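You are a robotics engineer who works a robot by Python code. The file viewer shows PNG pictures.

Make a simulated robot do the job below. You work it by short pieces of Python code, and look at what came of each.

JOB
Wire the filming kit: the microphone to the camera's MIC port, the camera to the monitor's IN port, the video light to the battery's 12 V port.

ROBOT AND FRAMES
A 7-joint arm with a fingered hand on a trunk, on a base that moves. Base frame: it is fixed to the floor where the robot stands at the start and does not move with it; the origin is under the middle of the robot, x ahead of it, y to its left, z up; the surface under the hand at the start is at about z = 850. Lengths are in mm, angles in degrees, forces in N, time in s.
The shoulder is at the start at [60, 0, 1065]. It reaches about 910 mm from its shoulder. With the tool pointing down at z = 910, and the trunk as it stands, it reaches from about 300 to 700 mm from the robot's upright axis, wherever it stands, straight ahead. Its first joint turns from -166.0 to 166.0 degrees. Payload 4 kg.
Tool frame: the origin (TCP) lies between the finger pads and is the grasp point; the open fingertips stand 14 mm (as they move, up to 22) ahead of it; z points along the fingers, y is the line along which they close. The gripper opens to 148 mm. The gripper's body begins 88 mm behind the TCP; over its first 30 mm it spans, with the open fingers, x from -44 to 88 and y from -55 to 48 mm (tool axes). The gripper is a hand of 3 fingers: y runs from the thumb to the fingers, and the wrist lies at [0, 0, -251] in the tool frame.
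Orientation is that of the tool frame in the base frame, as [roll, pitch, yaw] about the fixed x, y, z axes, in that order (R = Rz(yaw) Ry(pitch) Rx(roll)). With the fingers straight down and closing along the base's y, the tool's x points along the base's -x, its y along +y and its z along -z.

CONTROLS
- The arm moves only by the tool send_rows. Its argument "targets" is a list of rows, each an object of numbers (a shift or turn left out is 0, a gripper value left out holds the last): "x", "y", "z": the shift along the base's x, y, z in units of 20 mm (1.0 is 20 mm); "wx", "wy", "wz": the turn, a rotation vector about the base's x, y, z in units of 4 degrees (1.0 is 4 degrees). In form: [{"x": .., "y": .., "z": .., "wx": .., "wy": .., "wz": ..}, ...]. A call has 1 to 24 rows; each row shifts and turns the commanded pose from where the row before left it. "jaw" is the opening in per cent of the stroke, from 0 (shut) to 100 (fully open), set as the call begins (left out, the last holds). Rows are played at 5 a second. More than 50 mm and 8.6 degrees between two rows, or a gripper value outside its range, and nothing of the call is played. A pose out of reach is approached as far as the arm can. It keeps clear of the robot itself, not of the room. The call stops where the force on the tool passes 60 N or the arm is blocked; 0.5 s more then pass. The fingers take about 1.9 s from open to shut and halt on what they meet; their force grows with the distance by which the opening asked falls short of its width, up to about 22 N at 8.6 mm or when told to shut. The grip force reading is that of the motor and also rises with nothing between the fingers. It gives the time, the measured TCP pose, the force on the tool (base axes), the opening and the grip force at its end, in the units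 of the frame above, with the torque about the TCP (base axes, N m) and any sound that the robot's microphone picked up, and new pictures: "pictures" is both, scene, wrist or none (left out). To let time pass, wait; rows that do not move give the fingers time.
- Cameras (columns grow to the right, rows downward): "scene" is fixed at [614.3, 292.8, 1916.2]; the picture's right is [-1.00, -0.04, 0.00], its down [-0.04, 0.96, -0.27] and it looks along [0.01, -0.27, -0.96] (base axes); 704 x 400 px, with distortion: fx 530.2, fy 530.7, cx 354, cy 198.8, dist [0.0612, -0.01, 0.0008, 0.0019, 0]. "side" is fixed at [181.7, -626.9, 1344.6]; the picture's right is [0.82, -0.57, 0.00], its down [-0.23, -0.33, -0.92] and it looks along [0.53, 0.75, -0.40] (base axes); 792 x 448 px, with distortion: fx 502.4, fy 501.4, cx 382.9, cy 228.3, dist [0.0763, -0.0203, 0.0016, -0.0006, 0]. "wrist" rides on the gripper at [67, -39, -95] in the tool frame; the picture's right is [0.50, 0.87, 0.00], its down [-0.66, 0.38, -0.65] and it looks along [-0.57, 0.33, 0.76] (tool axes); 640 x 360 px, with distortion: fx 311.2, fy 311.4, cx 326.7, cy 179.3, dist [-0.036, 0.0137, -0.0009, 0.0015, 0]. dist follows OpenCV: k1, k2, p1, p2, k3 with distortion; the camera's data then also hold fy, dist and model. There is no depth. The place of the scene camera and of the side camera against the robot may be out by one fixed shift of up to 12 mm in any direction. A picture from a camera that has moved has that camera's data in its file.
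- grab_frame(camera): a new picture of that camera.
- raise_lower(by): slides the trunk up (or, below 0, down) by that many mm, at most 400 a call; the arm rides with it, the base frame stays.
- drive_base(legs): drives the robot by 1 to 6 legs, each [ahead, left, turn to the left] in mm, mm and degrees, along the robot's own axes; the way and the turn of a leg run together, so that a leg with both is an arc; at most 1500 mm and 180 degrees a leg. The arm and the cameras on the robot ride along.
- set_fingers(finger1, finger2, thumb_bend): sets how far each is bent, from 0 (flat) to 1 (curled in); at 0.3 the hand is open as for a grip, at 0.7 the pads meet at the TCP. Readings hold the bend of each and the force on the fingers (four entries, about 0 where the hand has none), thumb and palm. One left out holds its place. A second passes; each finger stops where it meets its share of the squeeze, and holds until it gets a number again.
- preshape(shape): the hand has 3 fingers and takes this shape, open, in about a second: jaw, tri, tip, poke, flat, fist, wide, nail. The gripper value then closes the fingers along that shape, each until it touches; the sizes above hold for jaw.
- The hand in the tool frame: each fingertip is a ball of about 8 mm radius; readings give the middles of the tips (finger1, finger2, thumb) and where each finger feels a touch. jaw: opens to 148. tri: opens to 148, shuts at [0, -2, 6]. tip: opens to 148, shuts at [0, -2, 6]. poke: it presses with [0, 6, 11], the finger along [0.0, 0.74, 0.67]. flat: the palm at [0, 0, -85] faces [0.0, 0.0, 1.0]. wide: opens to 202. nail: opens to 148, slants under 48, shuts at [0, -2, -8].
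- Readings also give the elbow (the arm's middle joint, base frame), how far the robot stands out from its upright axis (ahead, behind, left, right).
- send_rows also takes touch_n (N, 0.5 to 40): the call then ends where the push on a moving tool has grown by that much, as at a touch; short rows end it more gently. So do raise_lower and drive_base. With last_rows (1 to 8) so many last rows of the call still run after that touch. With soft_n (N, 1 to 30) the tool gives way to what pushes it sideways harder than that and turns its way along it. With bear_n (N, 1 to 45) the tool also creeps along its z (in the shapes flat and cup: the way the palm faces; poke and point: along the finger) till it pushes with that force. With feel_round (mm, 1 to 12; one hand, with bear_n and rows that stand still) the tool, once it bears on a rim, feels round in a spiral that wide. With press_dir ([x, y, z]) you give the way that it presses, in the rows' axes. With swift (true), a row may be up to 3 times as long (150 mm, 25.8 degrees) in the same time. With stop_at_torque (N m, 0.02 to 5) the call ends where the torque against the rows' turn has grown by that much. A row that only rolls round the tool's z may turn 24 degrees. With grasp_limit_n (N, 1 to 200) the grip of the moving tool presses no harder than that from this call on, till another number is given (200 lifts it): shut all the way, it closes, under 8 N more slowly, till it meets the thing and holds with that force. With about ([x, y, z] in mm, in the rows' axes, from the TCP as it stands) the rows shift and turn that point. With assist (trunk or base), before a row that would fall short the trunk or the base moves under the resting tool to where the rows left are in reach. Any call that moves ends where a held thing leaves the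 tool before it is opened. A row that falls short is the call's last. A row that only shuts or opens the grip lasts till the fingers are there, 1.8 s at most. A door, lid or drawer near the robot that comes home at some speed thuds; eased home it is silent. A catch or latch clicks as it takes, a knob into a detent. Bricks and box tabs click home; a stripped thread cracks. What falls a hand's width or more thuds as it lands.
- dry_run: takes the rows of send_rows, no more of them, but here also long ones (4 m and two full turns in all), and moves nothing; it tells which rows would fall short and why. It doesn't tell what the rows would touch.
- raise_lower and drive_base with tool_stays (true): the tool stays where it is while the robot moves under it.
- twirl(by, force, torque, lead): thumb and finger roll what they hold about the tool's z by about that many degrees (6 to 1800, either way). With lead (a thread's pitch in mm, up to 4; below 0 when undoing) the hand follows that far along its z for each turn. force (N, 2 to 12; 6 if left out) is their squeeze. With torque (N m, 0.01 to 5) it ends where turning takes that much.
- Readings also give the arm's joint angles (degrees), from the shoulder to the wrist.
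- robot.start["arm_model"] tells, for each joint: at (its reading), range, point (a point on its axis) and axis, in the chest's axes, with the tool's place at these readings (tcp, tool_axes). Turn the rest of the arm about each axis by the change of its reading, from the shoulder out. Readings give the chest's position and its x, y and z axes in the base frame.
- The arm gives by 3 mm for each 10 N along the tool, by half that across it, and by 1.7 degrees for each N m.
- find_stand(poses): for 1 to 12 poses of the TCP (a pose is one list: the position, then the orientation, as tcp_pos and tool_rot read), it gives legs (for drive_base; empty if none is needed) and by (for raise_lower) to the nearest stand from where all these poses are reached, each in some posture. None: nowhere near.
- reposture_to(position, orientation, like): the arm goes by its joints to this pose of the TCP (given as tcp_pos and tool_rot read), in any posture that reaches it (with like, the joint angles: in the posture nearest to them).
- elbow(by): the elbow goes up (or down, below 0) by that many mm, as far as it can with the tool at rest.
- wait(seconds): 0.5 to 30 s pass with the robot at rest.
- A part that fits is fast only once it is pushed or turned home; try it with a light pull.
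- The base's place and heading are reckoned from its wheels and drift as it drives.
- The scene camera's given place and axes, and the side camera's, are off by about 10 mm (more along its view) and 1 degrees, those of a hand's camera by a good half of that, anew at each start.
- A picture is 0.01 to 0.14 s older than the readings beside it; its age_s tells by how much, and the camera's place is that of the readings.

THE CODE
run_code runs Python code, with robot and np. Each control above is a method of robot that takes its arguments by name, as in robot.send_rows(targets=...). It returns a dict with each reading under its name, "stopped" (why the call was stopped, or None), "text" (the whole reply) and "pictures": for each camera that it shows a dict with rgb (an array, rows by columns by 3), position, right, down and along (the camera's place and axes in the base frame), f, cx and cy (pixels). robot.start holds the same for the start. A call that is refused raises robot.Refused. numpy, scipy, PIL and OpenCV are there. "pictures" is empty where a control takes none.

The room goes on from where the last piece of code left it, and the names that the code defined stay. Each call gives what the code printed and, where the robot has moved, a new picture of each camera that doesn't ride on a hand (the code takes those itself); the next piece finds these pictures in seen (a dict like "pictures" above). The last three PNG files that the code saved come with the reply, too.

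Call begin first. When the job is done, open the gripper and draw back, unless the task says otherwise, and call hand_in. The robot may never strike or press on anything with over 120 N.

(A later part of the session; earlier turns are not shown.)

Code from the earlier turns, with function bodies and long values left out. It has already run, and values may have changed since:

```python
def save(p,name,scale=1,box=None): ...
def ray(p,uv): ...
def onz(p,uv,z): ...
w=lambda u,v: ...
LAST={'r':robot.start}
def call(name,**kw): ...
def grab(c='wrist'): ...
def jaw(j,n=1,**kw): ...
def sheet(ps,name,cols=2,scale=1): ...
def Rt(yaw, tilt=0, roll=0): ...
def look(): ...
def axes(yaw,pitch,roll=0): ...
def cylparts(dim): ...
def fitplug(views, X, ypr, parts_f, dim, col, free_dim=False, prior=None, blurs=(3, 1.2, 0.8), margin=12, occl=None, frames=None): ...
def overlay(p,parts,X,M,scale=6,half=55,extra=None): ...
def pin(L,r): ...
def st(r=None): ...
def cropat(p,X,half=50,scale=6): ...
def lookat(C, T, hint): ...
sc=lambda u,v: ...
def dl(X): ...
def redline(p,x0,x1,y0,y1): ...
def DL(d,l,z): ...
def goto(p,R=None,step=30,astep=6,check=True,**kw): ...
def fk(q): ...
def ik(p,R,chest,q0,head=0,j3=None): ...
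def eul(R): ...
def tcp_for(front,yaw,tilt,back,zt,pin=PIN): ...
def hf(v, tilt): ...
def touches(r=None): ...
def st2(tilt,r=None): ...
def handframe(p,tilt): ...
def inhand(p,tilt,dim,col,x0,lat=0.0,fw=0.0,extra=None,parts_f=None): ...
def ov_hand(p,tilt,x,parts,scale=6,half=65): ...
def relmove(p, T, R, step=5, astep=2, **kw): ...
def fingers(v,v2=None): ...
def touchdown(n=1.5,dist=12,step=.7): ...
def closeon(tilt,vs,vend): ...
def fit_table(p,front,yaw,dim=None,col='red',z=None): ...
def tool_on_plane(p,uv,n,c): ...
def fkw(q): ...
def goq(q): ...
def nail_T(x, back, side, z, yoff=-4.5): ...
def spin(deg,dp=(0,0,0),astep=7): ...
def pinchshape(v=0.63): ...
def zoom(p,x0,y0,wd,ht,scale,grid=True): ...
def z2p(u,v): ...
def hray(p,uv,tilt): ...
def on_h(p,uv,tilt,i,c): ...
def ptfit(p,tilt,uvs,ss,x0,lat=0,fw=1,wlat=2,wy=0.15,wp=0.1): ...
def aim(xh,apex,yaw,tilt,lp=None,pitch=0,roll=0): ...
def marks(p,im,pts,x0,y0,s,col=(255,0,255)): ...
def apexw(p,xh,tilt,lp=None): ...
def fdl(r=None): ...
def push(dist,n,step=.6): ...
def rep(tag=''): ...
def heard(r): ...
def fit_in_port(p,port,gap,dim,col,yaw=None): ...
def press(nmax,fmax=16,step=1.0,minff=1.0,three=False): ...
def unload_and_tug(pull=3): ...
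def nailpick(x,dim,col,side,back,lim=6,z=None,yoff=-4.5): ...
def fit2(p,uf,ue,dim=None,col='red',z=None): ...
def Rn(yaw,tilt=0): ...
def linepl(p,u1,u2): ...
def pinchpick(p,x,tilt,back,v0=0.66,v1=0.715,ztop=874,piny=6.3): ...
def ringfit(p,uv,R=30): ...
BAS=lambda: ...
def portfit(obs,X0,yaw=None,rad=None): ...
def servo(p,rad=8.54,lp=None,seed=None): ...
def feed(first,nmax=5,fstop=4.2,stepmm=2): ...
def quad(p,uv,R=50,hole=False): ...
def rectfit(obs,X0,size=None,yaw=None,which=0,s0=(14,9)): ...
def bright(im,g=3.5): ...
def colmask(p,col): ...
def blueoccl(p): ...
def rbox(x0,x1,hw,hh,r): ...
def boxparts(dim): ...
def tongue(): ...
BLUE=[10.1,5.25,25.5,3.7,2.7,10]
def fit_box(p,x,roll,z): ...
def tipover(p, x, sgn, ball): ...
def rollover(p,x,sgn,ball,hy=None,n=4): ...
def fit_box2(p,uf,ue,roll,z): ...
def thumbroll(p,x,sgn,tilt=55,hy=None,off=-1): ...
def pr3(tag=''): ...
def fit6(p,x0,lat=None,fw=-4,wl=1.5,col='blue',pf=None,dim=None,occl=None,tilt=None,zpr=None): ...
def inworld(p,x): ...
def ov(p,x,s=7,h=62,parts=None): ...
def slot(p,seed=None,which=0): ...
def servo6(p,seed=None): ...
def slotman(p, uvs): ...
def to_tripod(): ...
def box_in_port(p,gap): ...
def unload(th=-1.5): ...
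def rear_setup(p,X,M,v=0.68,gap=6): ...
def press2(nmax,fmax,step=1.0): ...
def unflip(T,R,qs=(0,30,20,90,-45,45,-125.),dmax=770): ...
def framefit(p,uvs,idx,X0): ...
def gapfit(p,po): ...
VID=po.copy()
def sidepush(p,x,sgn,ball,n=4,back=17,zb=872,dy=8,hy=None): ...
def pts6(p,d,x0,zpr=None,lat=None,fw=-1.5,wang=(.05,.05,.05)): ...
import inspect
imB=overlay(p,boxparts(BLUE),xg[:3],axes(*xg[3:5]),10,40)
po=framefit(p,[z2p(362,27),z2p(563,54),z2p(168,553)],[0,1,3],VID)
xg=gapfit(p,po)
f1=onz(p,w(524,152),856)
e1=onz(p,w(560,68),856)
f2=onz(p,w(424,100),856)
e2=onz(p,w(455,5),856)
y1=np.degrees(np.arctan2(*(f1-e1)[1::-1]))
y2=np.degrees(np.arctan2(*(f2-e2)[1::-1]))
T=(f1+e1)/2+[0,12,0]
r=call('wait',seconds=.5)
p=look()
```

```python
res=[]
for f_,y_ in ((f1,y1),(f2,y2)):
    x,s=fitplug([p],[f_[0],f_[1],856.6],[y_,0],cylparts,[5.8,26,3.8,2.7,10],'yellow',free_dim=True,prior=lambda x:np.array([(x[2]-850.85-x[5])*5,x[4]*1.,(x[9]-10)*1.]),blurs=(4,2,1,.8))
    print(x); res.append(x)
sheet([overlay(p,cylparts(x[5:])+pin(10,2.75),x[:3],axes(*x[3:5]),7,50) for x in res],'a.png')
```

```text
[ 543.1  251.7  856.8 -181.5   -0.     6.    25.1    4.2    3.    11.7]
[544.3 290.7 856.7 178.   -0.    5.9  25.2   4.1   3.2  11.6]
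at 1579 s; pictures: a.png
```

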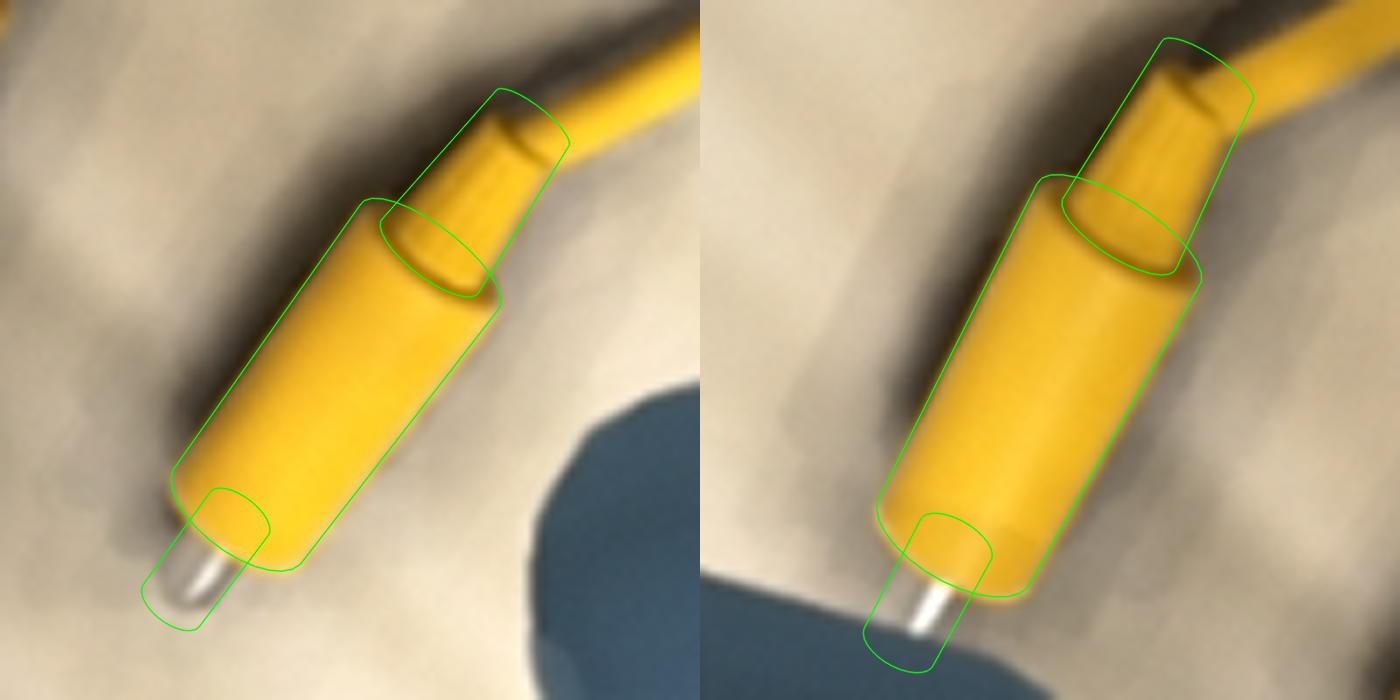

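```python
import linecache
YEL=[5.8,25,3.9,2.8,10]; ZY_=856.65
r=jaw(18,3); print(r['fingertips'])
xy1=res[0][:5].copy(); xy2=res[1][:5].copy()
nailpick(xy1,YEL,'yellow',-1,13,lim=7,z=ZY_,yoff=-4.8)
```

```text
[[17.9, 10.8, -7.1], [-17.7, 9.4, -7.6], [-0.4, -20.2, -8.1]]
plug [ 545.   250.6  856.8 -181.8   -0.1]
t 1584.7 tcp [559.0, 247.4, 855.6] F [0.3, -0.9, 0.8] T [0.07, -0.01, -0.01] ff [0.1, 0.0, 0.0, 0.0, 1.3, 0.0] tips [[17.9, 10.8, -7.1], [-17.7, 9.4, -7.6]] bend [0.68, 0.68, 0.56] stopped in row 6: the force on the tool changed by as much as was asked; the commanded pose now lies on the row's line, as far along as the tool got
   > touch: [-, -, [-0.2, -43.4, -5.4]]
t 1588.2 tcp [557.4, 246.3, 854.9] F [0.06, -0.1, 3.27] T [0.05, -0.02, -0.02] ff [4.0, 5.8, 0.0, 0.0, 9.0, 0.0] tips [[11.2, 5.9, -8.9], [-8.8, 6.3, -9.7]] bend [0.73, 0.73, 0.59] 
   > touch: [[8.2, 0.2, -1.3], [-7.1, 1.7, -1.2], [-4.4, -11.3, -0.8]]
t 1590.1 tcp [557.2, 246.0, 869.7] F [0.29, -0.03, 0.0] T [-0.01, -0.01, 0.01] ff [4.8, 4.3, 0.0, 0.1, 8.5, 0.1] tips [[10.4, 6.5, -7.7], [-10.3, 6.9, -7.9]] bend [0.73, 0.73, 0.59] 
   > touch: [[7.9, -1.5, -1.5], [-7.6, 0.8, -1.7], [-1.7, -10.3, -1.1]]
[[10.4, 6.5, -7.7], [-10.3, 6.9, -7.9], [-0.2, -15.9, -8.8]] 11.1 7.5
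crop origin 218 62 scale 3
at 1590 s; pictures: scene, side, a.png
```

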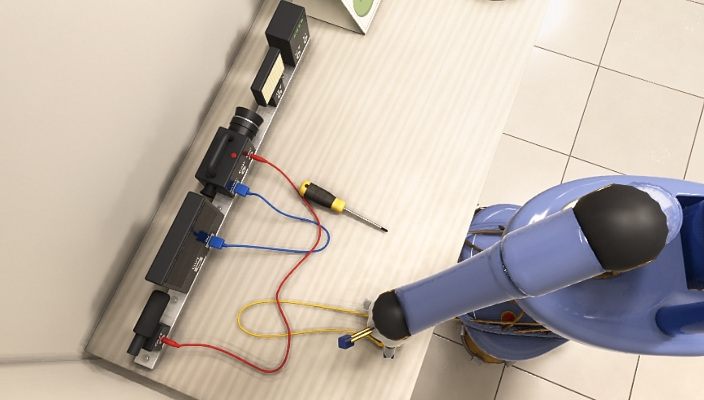

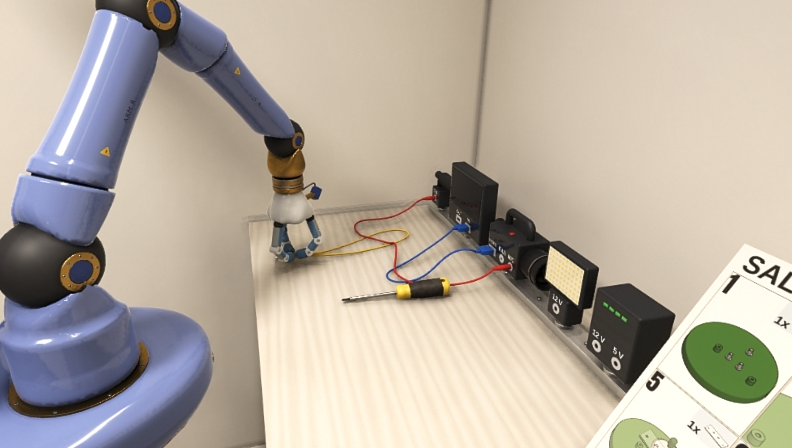

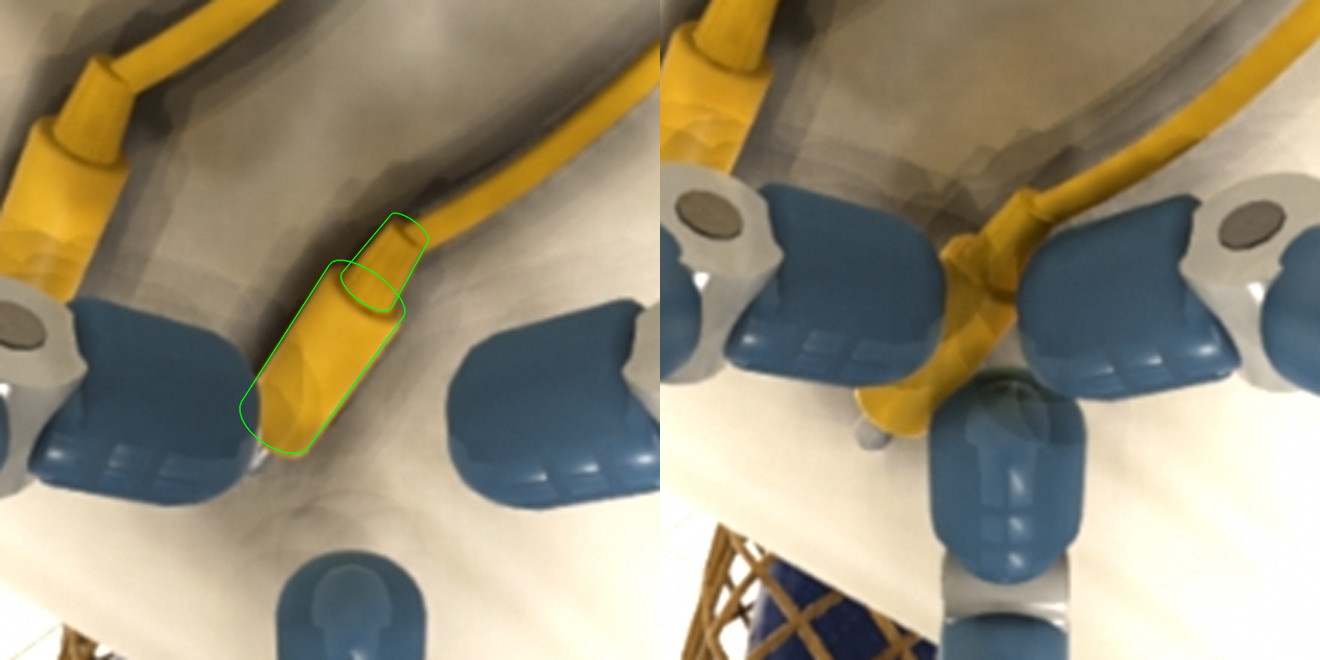

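```python
sc=[]
for d_,l_,z_,yw in [(440,405,915,95),(425,330,940,130),(420,240,950,150),(420,150,950,160)]:
    r=goto(DL(d_,l_,z_),Rt(yw,0),step=12,astep=4); print(r['joint angles'],r['finger forces'],r['ft_force']); sc.append(grab('side'))
sheet(sc,'a.png',2)
```

```text
[-27.7, 21.5, -4.5, 110.0, 2.4, 48.9, 107.3] [4.7, 4.3, 0.0, 0.1, 8.5, 0.0] [0.0, 0.3, 0.2]
[-17.8, 10.2, -0.9, 121.3, 0.4, 48.5, 66.9] [4.6, 4.3, 0.1, 0.1, 8.6, 0.0] [0.1, -0.7, 0.5]
[-8.9, 1.0, -5.0, 130.5, 0.3, 48.3, 33.6] [5.3, 4.3, 0.0, 0.0, 9.0, 0.0] [0.5, -0.3, -0.1]
[-1.0, -2.1, -13.0, 134.5, -1.1, 47.5, 9.2] [5.3, 4.2, 0.0, 0.1, 8.9, 0.0] [1.5, -0.8, -0.7]
at 1598 s; pictures: scene, side, a.png
```

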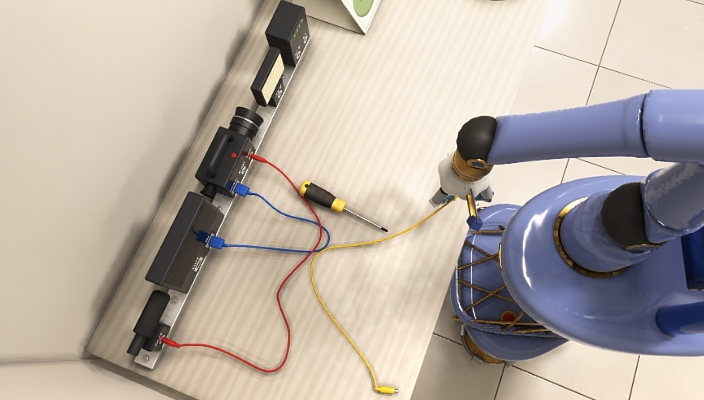

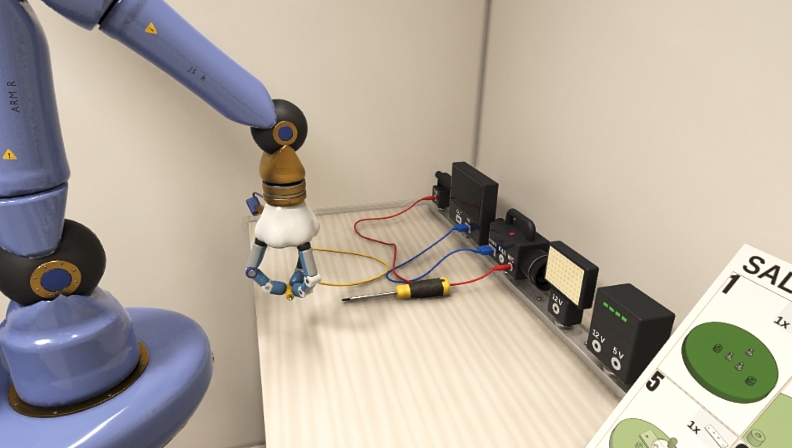

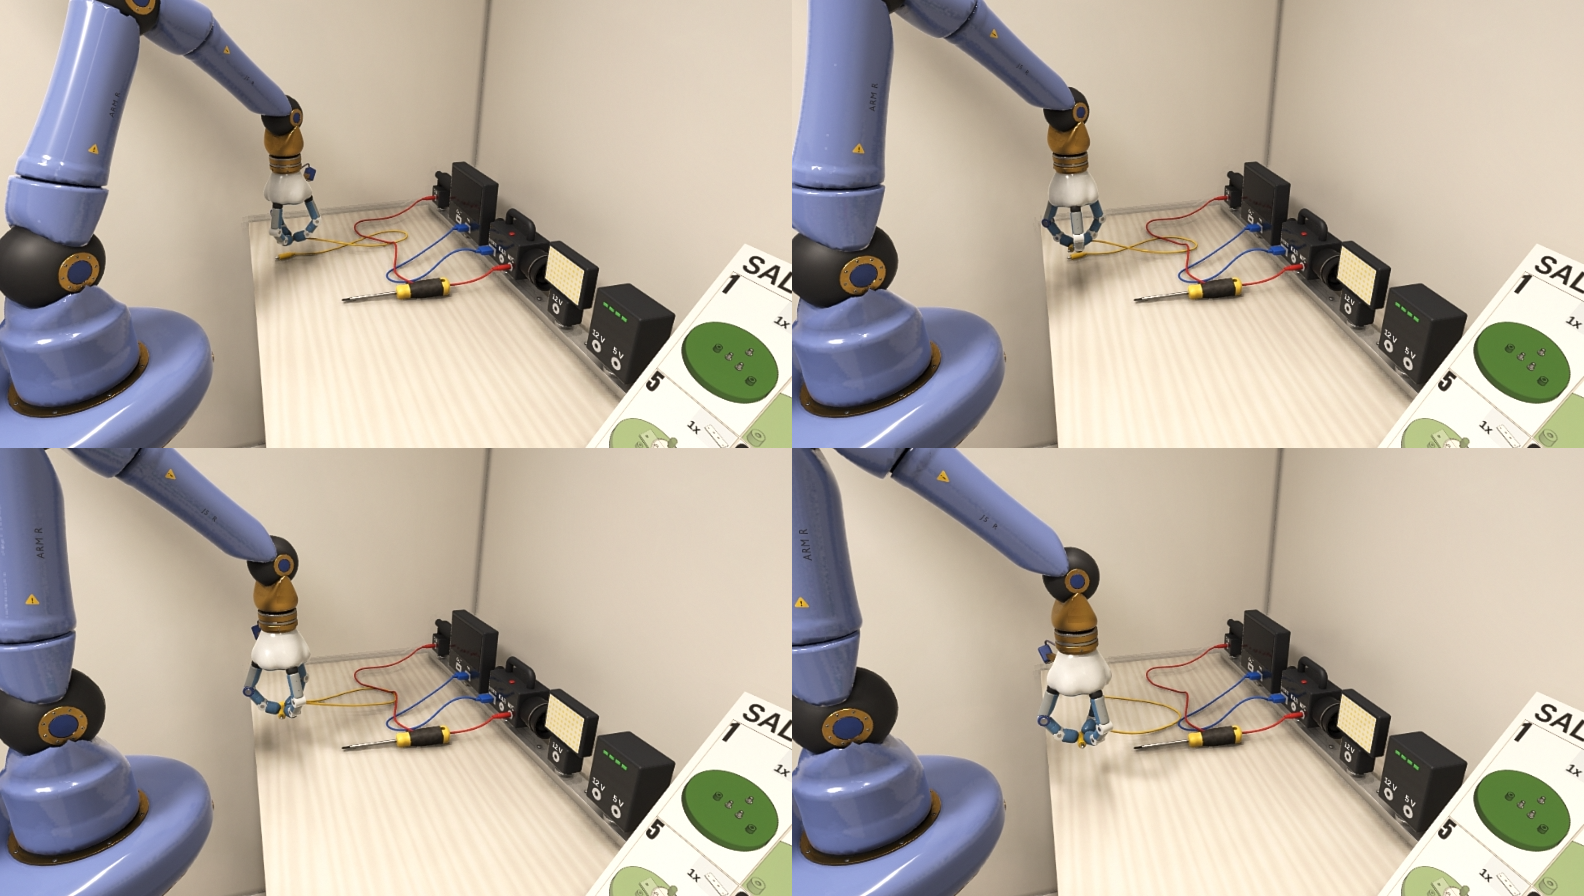

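```python
def scn(uv,z=855):
    X=onz(SC,uv,z); return dl(X)[:2]
SC=grab('scene'); print('plug2',scn((388,390)),'apex',scn((311,265)),'tip',scn((386,231)),'edge',scn((412,398),850),scn((440,315),850))
sc=[]
for d_,l_,z_,yw in [(445,135,1010,160),(465,100,1060,160)]:
    r=goto(DL(d_,l_,z_),Rt(yw,0),step=10,astep=4); r=call('wait',seconds=.5); print(r['joint angles'],r['finger forces'],r['mean force']); sc.append(grab('scene'))
sheet(sc,'a.png',1,1.5)
```

```text
plug2 [393.8 529.1] apex [619.5 367.7] tip [504.6 247. ] edge [346.8 525.5] [347.4 363.1]
[0.6, -4.1, -14.6, 124.4, -1.1, 59.5, 5.7] [4.0, 4.5, 0.0, 0.0, 8.2, 0.0] [-0.04, 0.15, 0.01]
[3.5, -3.6, -18.0, 114.3, -1.1, 69.4, -1.0] [3.7, 4.5, 0.0, 0.0, 8.1, 0.1] [-0.21, 0.27, 0.05]
at 1602 s; pictures: scene, side, a.png
```

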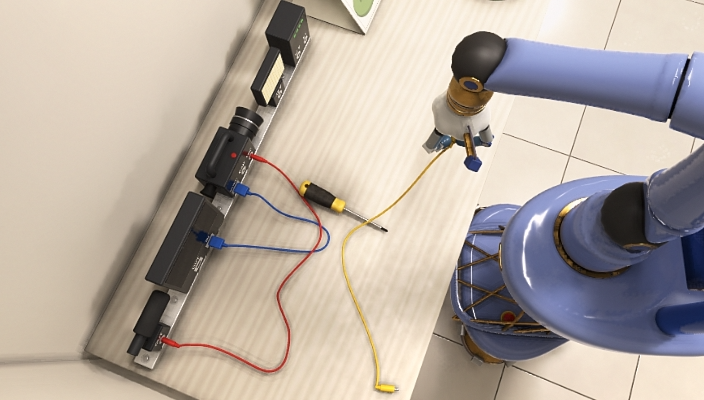

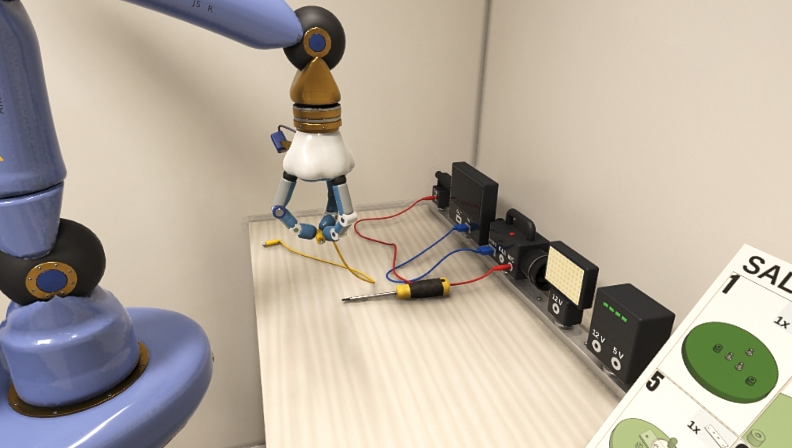

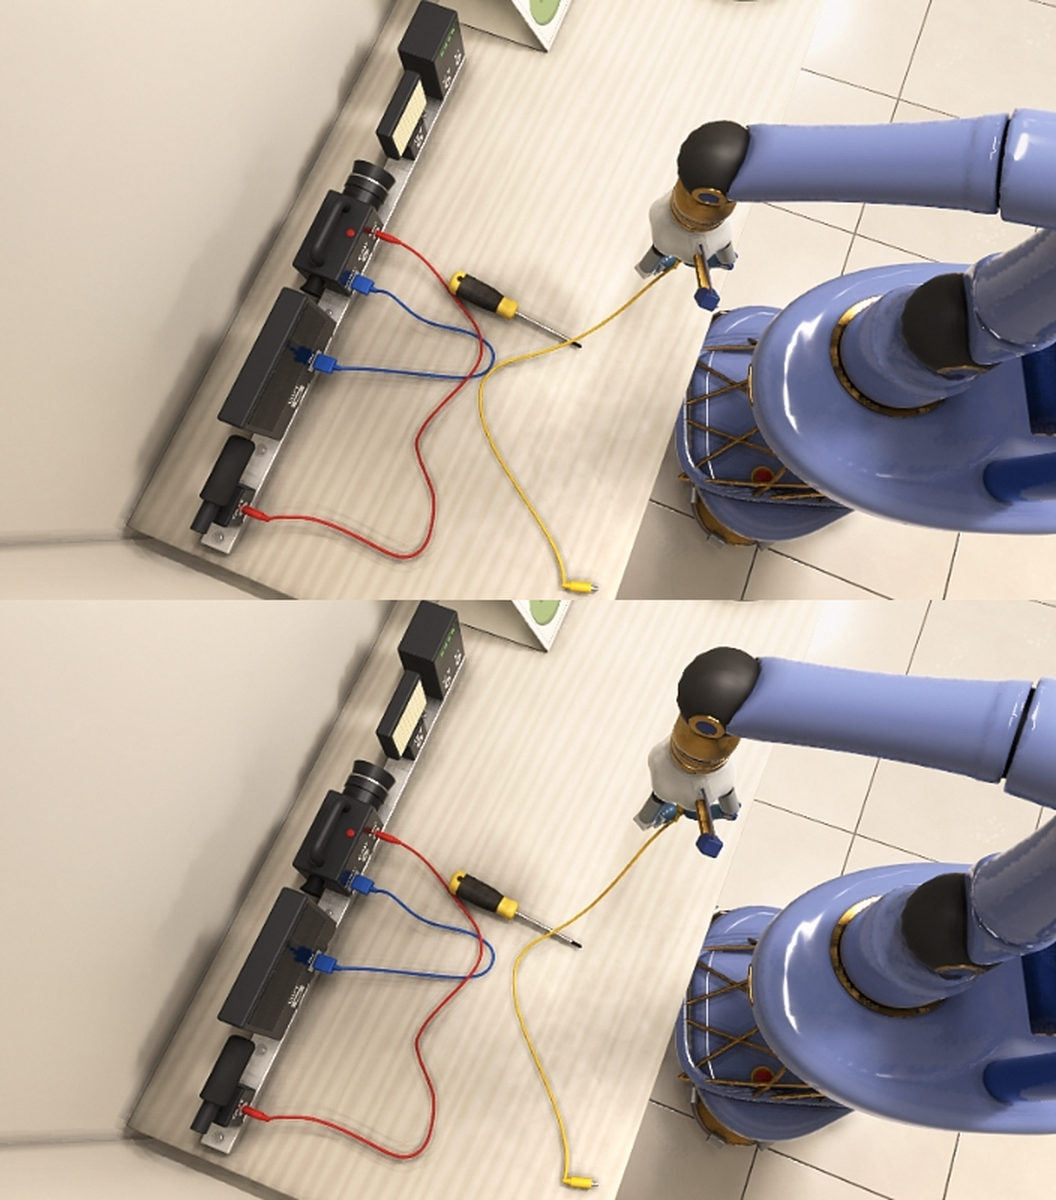

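```python
sc=[]
for d_,l_,z_,yw in [(490,160,1140,160),(505,240,1220,160)]:
    r=goto(DL(d_,l_,z_),Rt(yw,0),step=10,astep=4); r=call('wait',seconds=.5); print(r['joint angles'],r['finger forces'],r['mean force'],r['elbow'],r['chest position']); sc.append(grab('side'))
sheet(sc,'a.png',1,1.2)
```

```text
[-0.8, -0.6, -12.8, 97.0, -0.1, 83.9, 8.5] [3.6, 4.5, 0.1, 0.0, 8.0, 0.1] [0.52, 0.23, -0.24] [196.0, 55.7, 1390.9] [104.9, 60.4, 1053.0]
STOPPED stopped in row 12: the held thing left the tool; the commanded pose is now the measured one
Traceback (most recent call last):
  File "code226", line 3, in <module>
    r=goto(DL(d_,l_,z_),Rt(yw,0),step=10,astep=4); r=call('wait',seconds=.5); print(r['joint angles'],r['finger forces'],r['mean force'],r['elbow'],r['chest position']); sc.append(grab('side'))
  File "code37", line 9, in goto
    if r['stopped'] and not kw.get('touch_n'): raise RuntimeError(r['stopped'])
                                               ^^^^^^^^^^^^^^^^^^^^^^^^^^^^^^^^
RuntimeError: stopped in row 12: the held thing left the tool; the commanded pose is now the measured one
at 1609 s; pictures: scene, side
```

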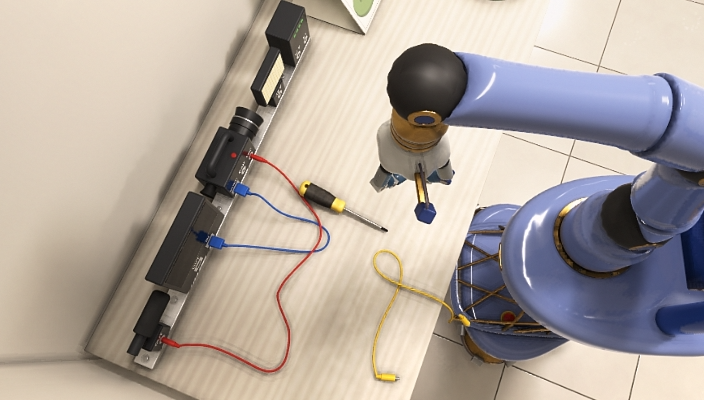

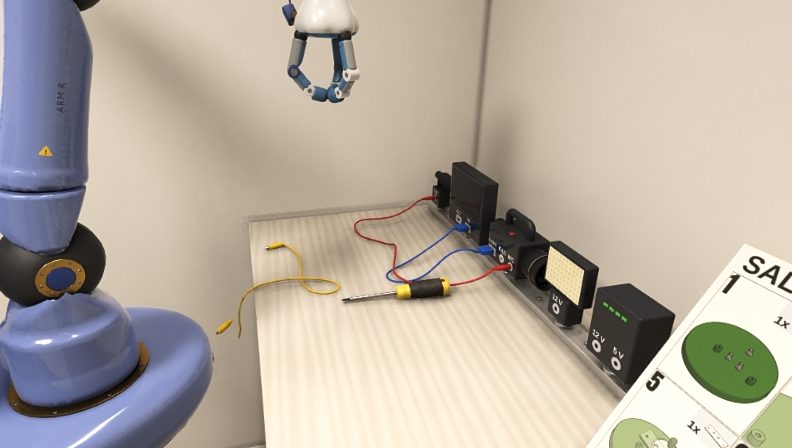

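```python
print(LAST['r']['text'])
r=call('wait',seconds=1); print(r['text'])
save(grab('scene'),'a.png',2); save(grab('side'),'b.png',2); save(grab('wrist'),'c.png',2)
```

```text
time: 1608.5
tcp_pos: [556.3, 58.5, 1219.7]
tool_rot: [-179.8, -0.2, 69.9]
ft_force: [-0.3, -0.4, 1.3]
ft_torque: [-0.01, -0.01, 0.0]
width: 0.4
grip_force: 0.5
shape: nail
bend: [0.74, 0.74, 0.63]
finger forces: [0.0, 0.0, 0.0, 0.0, 0.0, 0.0]
fingertips: [[6.9, 4.5, -7.7], [-6.9, 4.3, -6.8], [-0.1, -8.5, -7.8]]
joint angles: [-5.9, 7.2, -7.9, 73.7, 1.1, 99.4, 18.8]
elbow: [242.7, 63.2, 1383.4]
joints allow a turn about the tool's z of: [150.0, -190.0]
trunk travel left (down, up): [-489.0, 101.0]
robot x, y, heading: [103.9, 62.5, 0.3]
stands out: [505.0, 321.0, 324.0, 319.0]
chest position: [104.9, 60.4, 1053.0]
chest axes: [[1.0, 0.005, 0.0], [-0.005, 1.0, 0.0], [0.0, 0.0, 1.0]]
heard: thud
stopped in row 12: the held thing left the tool; the commanded pose is now the measured one
time: 1611.0
tcp_pos: [556.2, 58.5, 1219.7]
tool_rot: [-179.8, -0.2, 69.9]
ft_force: [0.2, -0.1, -0.5]
mean force: [0.09, 0.1, 0.24]
ft_torque: [0.03, 0.0, 0.04]
width: 0.2
grip_force: 6.9
shape: nail
bend: [0.75, 0.75, 0.64]
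finger forces: [0.0, 0.0, 0.0, 0.0, 0.0, 0.0]
fingertips: [[5.8, 4.5, -8.9], [-6.2, 2.8, -7.1], [-0.4, -8.8, -7.5]]
joint angles: [-5.9, 7.2, -7.9, 73.7, 1.1, 99.4, 18.8]
elbow: [242.7, 63.2, 1383.4]
trunk travel left (down, up): [-489.0, 101.0]
robot x, y, heading: [103.9, 62.5, 0.3]
stands out: [505.0, 321.0, 325.0, 319.0]
chest position: [104.9, 60.4, 1053.0]
chest axes: [[1.0, 0.005, 0.0], [-0.005, 1.0, -0.0001], [0.0, 0.0001, 1.0]]
heard: thud, thud
at 1611 s; pictures: scene, side, a.png, b.png, c.png
```

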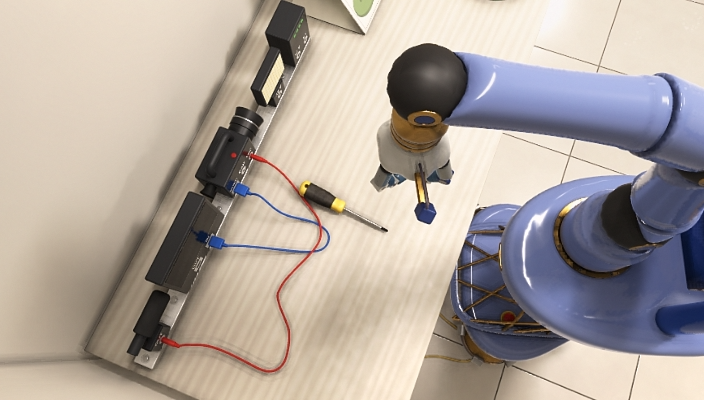

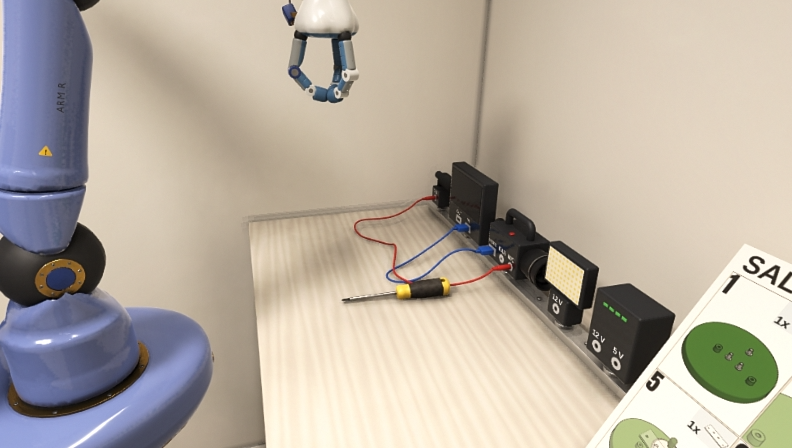

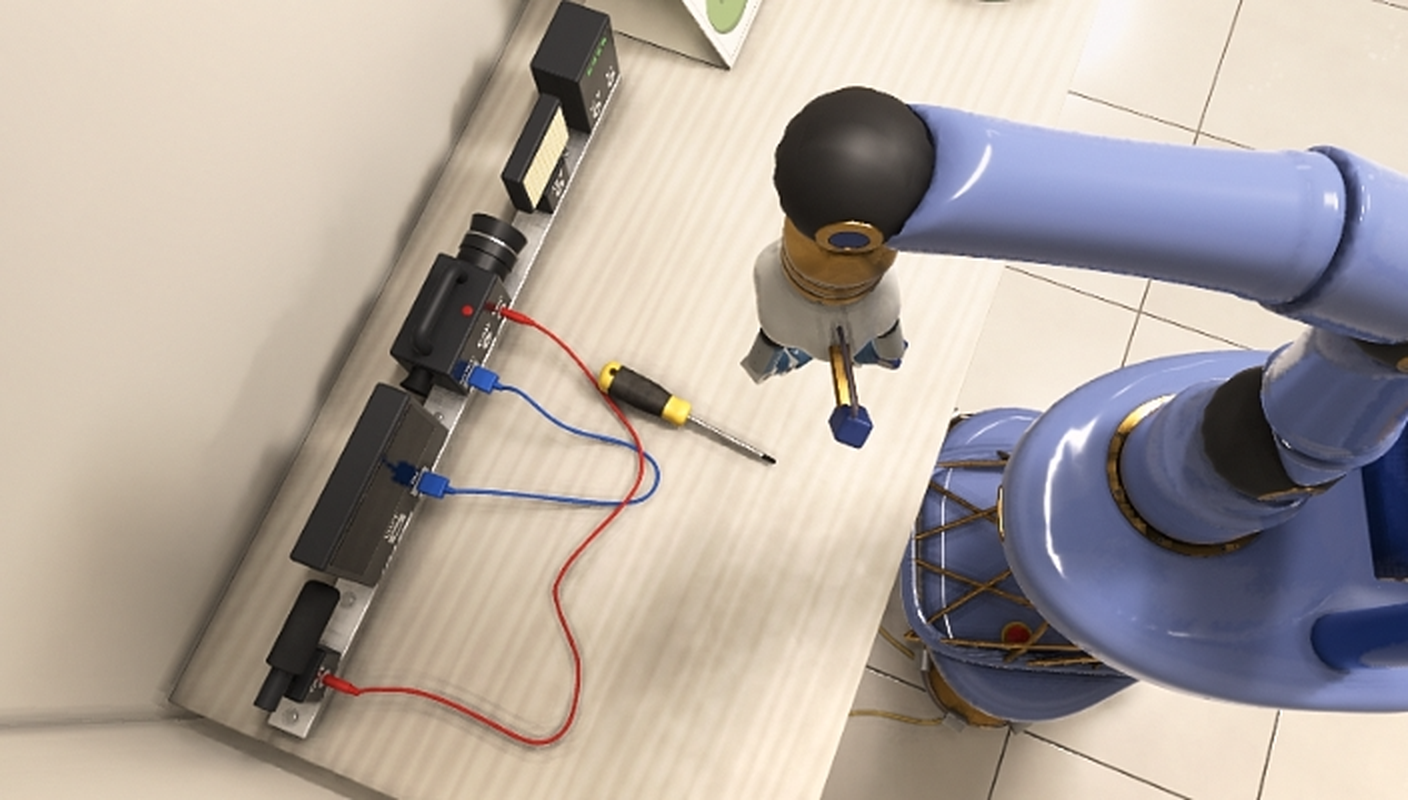

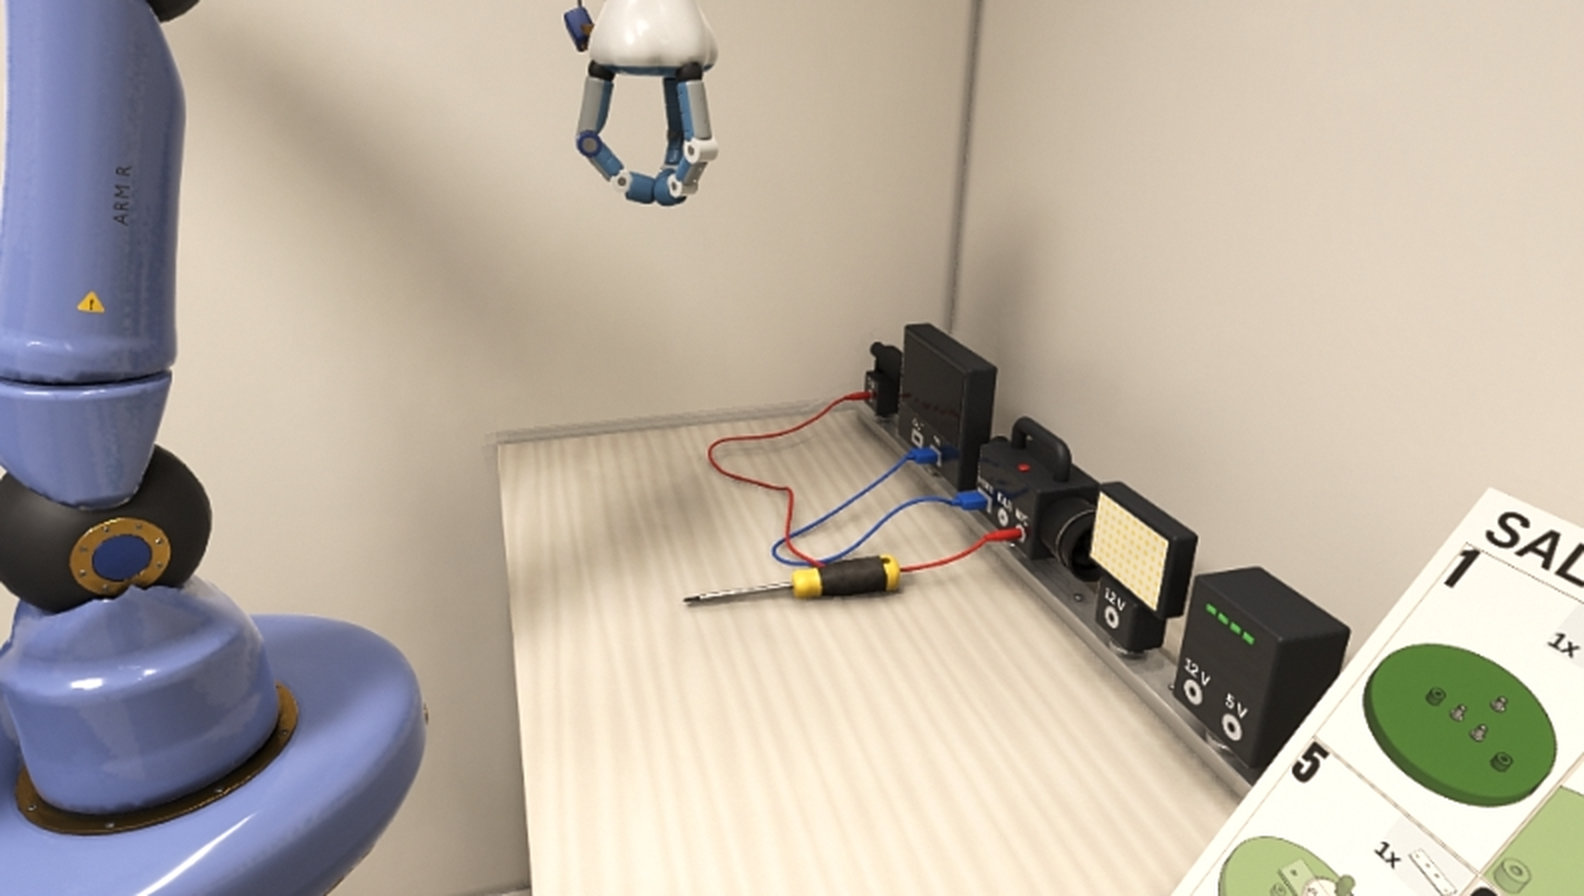

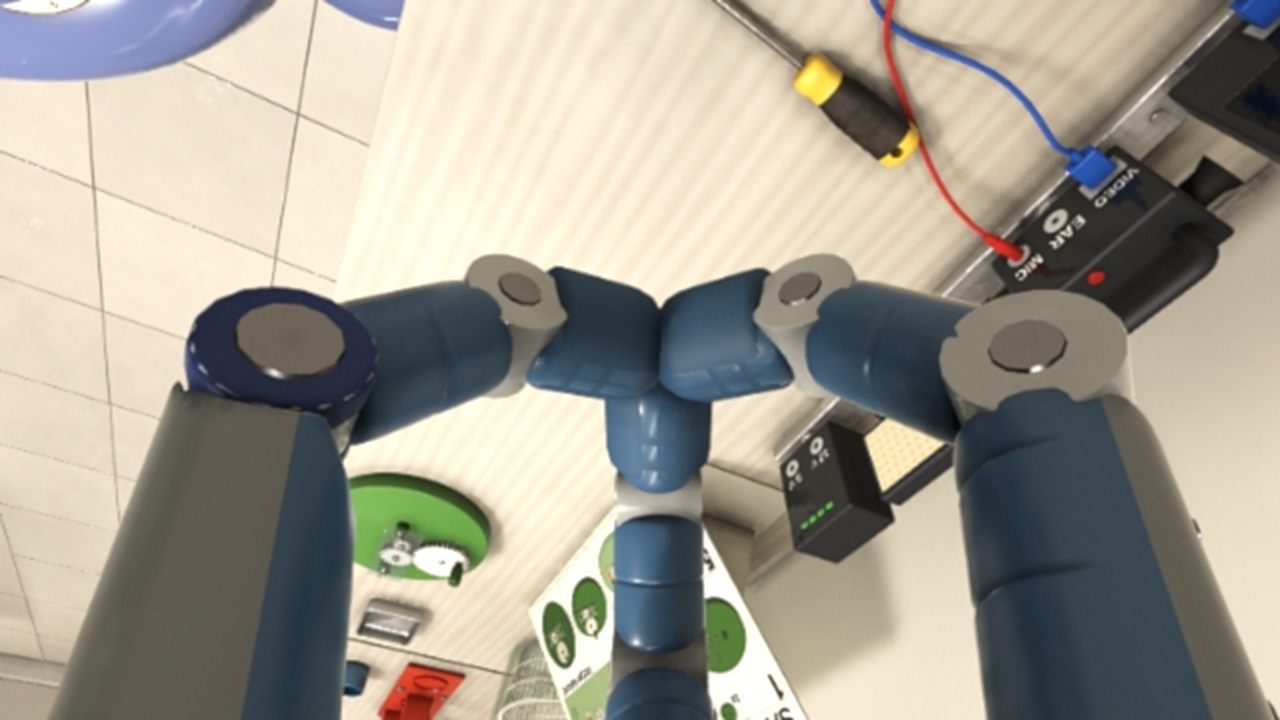

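```python
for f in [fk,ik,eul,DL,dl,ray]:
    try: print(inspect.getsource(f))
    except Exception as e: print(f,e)
print(robot.start['arm_model'])
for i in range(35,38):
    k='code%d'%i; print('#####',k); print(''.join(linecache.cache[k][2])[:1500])
s=grab('scene'); save(zoom(s,400,270,140,125,8),'a.png')
```

```text
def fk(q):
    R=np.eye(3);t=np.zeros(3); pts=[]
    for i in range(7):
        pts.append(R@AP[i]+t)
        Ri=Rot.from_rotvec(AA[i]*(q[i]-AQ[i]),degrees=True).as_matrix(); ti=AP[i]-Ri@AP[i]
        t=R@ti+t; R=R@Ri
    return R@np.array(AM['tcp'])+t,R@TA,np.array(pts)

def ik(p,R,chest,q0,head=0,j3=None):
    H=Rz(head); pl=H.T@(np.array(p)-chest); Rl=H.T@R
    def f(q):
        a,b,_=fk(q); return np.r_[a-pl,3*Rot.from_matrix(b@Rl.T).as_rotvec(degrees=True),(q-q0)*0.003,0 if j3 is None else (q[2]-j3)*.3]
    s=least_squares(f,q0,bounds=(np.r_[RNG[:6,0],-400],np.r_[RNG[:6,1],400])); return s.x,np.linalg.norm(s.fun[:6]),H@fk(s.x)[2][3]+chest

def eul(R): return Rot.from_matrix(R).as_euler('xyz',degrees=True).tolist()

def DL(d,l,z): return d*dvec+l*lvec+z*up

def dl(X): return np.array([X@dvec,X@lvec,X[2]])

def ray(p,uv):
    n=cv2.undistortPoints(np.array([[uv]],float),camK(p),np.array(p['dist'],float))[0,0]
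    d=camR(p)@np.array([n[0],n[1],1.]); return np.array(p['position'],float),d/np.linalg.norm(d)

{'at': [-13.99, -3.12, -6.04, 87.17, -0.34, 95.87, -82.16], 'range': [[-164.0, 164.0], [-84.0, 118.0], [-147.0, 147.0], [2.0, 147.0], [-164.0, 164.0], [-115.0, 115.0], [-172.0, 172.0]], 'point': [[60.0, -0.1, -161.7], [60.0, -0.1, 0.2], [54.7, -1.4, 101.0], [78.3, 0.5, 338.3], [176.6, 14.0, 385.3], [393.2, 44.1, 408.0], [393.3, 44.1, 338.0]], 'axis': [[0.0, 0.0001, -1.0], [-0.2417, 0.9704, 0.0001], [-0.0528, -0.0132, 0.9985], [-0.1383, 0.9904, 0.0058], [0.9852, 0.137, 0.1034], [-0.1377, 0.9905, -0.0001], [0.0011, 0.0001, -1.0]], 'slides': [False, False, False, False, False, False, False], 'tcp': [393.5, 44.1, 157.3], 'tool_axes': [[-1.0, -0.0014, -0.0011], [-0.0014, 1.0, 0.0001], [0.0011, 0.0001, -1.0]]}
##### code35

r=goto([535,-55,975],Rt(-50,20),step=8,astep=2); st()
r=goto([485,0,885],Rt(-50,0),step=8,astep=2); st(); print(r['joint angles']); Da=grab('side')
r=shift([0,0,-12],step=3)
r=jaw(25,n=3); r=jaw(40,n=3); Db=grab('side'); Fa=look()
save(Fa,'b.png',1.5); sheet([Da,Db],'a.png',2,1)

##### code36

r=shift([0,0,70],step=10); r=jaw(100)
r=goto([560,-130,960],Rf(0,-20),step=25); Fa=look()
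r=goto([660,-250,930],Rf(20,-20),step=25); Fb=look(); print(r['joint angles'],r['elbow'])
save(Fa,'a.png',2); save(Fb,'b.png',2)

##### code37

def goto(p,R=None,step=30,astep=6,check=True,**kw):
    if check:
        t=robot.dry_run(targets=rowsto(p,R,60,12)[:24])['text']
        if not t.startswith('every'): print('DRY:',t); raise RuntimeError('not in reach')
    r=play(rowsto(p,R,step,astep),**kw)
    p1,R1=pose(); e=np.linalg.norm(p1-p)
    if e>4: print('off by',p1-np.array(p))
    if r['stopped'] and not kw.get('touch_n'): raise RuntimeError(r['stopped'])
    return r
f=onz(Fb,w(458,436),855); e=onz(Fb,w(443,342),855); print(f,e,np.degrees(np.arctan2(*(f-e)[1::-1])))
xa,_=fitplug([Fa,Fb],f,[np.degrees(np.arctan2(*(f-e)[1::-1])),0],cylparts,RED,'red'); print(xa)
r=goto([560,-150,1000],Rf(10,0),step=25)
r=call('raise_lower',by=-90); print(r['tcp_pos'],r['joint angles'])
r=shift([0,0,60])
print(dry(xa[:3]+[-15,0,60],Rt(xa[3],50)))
at 1611 s; pictures: a.png
```

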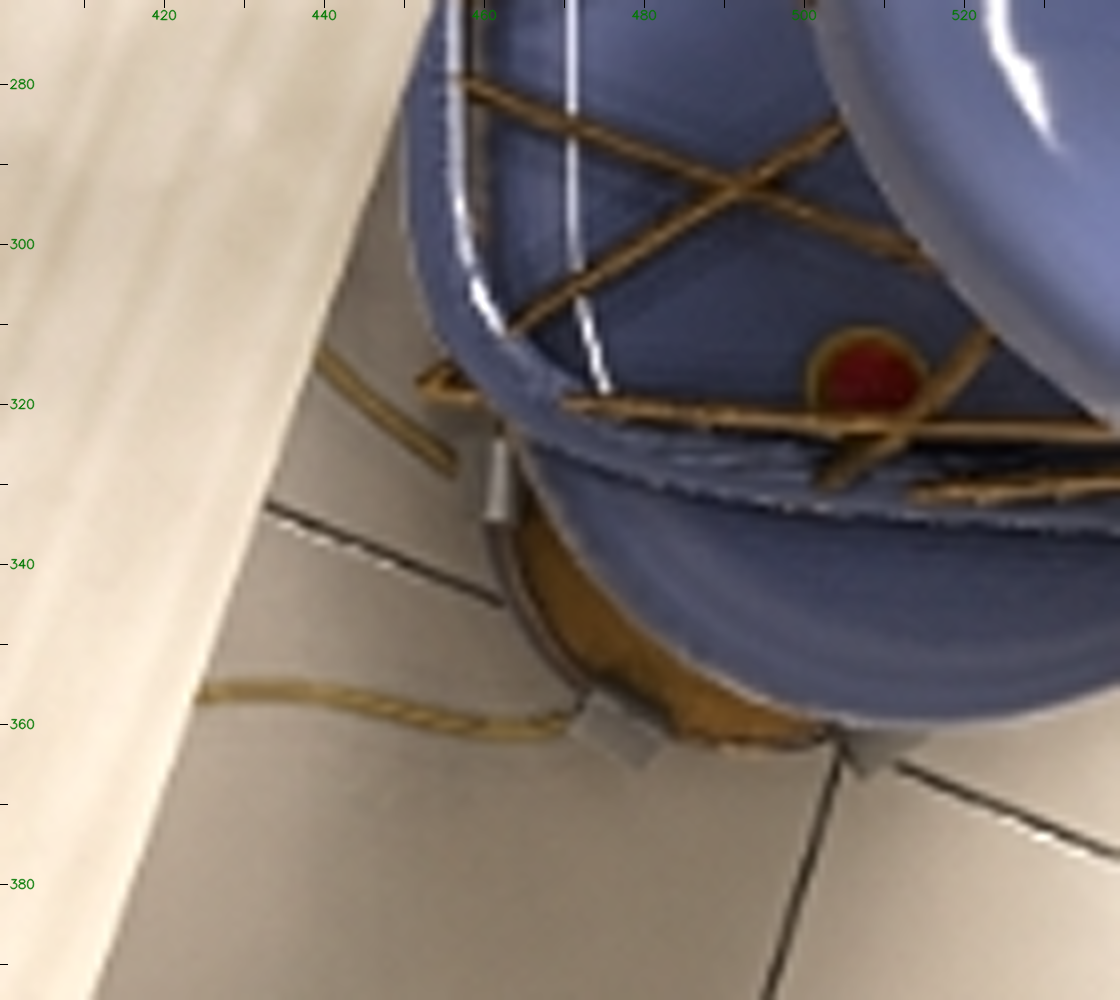

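```python
for uv in [(440,315),(456,328),(424,356),(470,360),(496,363)]: X=onz(s,uv,3); print(X,dl(X))
r=jaw(24,2)
r=call('drive_base',legs=[[-100,-40,0]]); print(r['stopped'],r['robot x, y, heading'],r.get('heard'))
s1=r['pictures']['scene']
r=call('drive_base',legs=[[-200,-22,0]]); print(r['stopped'],r['robot x, y, heading'],r.get('heard'))
s2=r['pictures']['scene']
sheet([zoom(s1,400,250,160,145,5),zoom(s2,400,250,160,145,5)],'a.png')
```

```text
[317.  173.5   3. ] [240.9 269.3   3. ]
[261.9 215.    3. ] [175.1 290.1   3. ]
[373.  312.9   3. ] [247.2 419.4   3. ]
[216.3 318.5   3. ] [ 97.6 372.4   3. ]
[128.5 323.8   3. ] [ 13.  348.2   3. ]
None [5.5, 20.8, 0.2] None
None [-193.6, -1.9, 0.2] None
at 1616 s; pictures: scene, side, a.png
```

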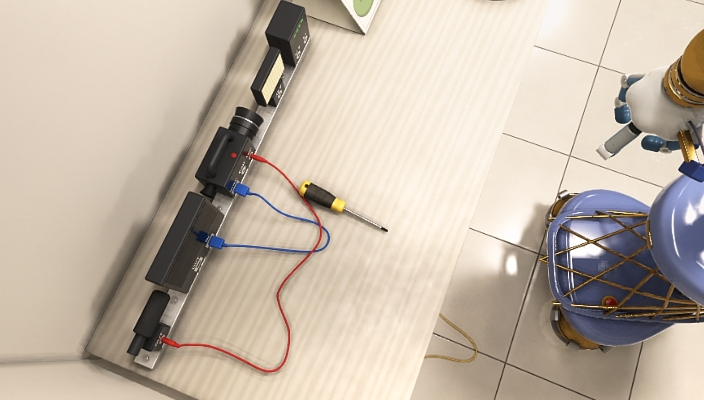

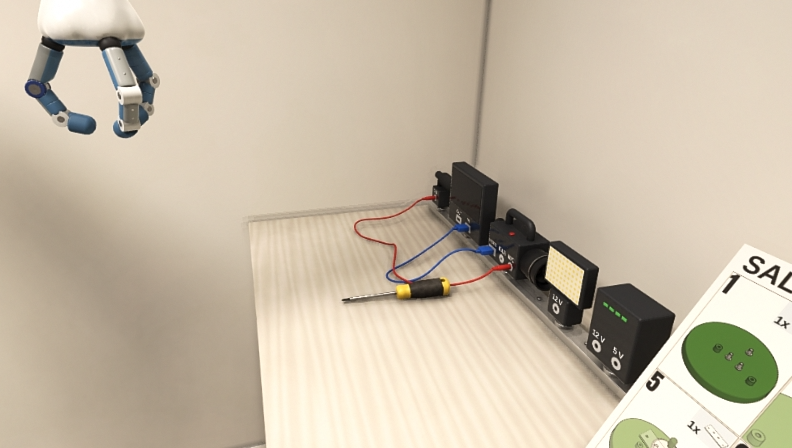

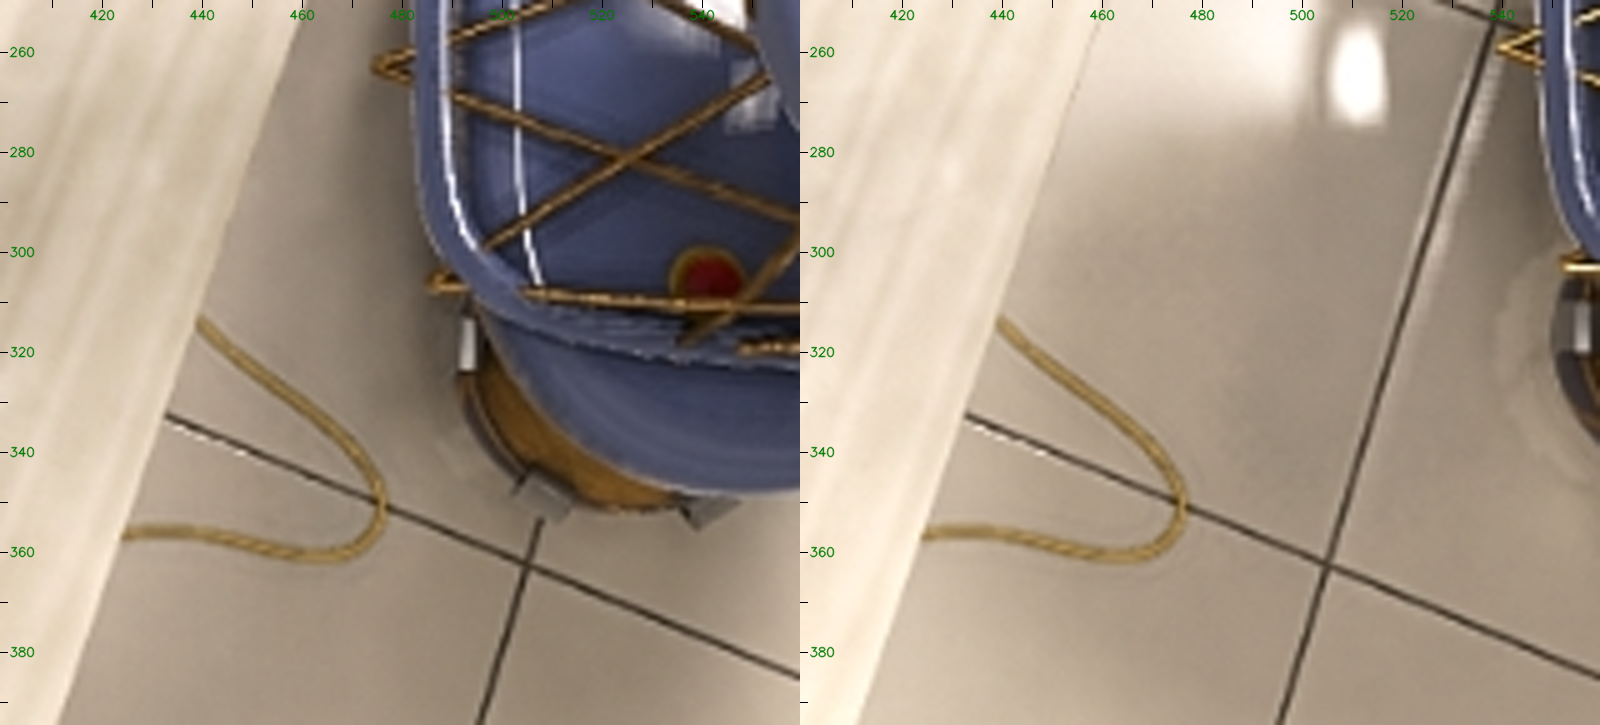

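```python
r=call('drive_base',legs=[[-230,100,0]]); print(r['stopped'],r['robot x, y, heading'],r['tcp_pos'],dl(np.array(r['tcp_pos'])))
r=call('preshape',shape='jaw'); r=jaw(100,1,grasp_limit_n=200)
r=goto([20,160,1100],Rt(160,0),step=25); r=call('raise_lower',by=-300); print(r['tcp_pos'],r['joint angles'],r['stands out'])
r=call('wait',seconds=.5); F1=look(); save(F1,'a.png',2)
```

```text
None [-425.9, 99.9, 0.1] [21.8, 93.2, 1220.7] [ -10.6   95.1 1220.7]
[20.3, 162.1, 802.2] [-13.1, 5.5, -4.3, 97.0, 0.6, 77.6, 29.2] [522.0, 353.0, 324.0, 323.0]
at 1625 s; pictures: scene, side, a.png
```

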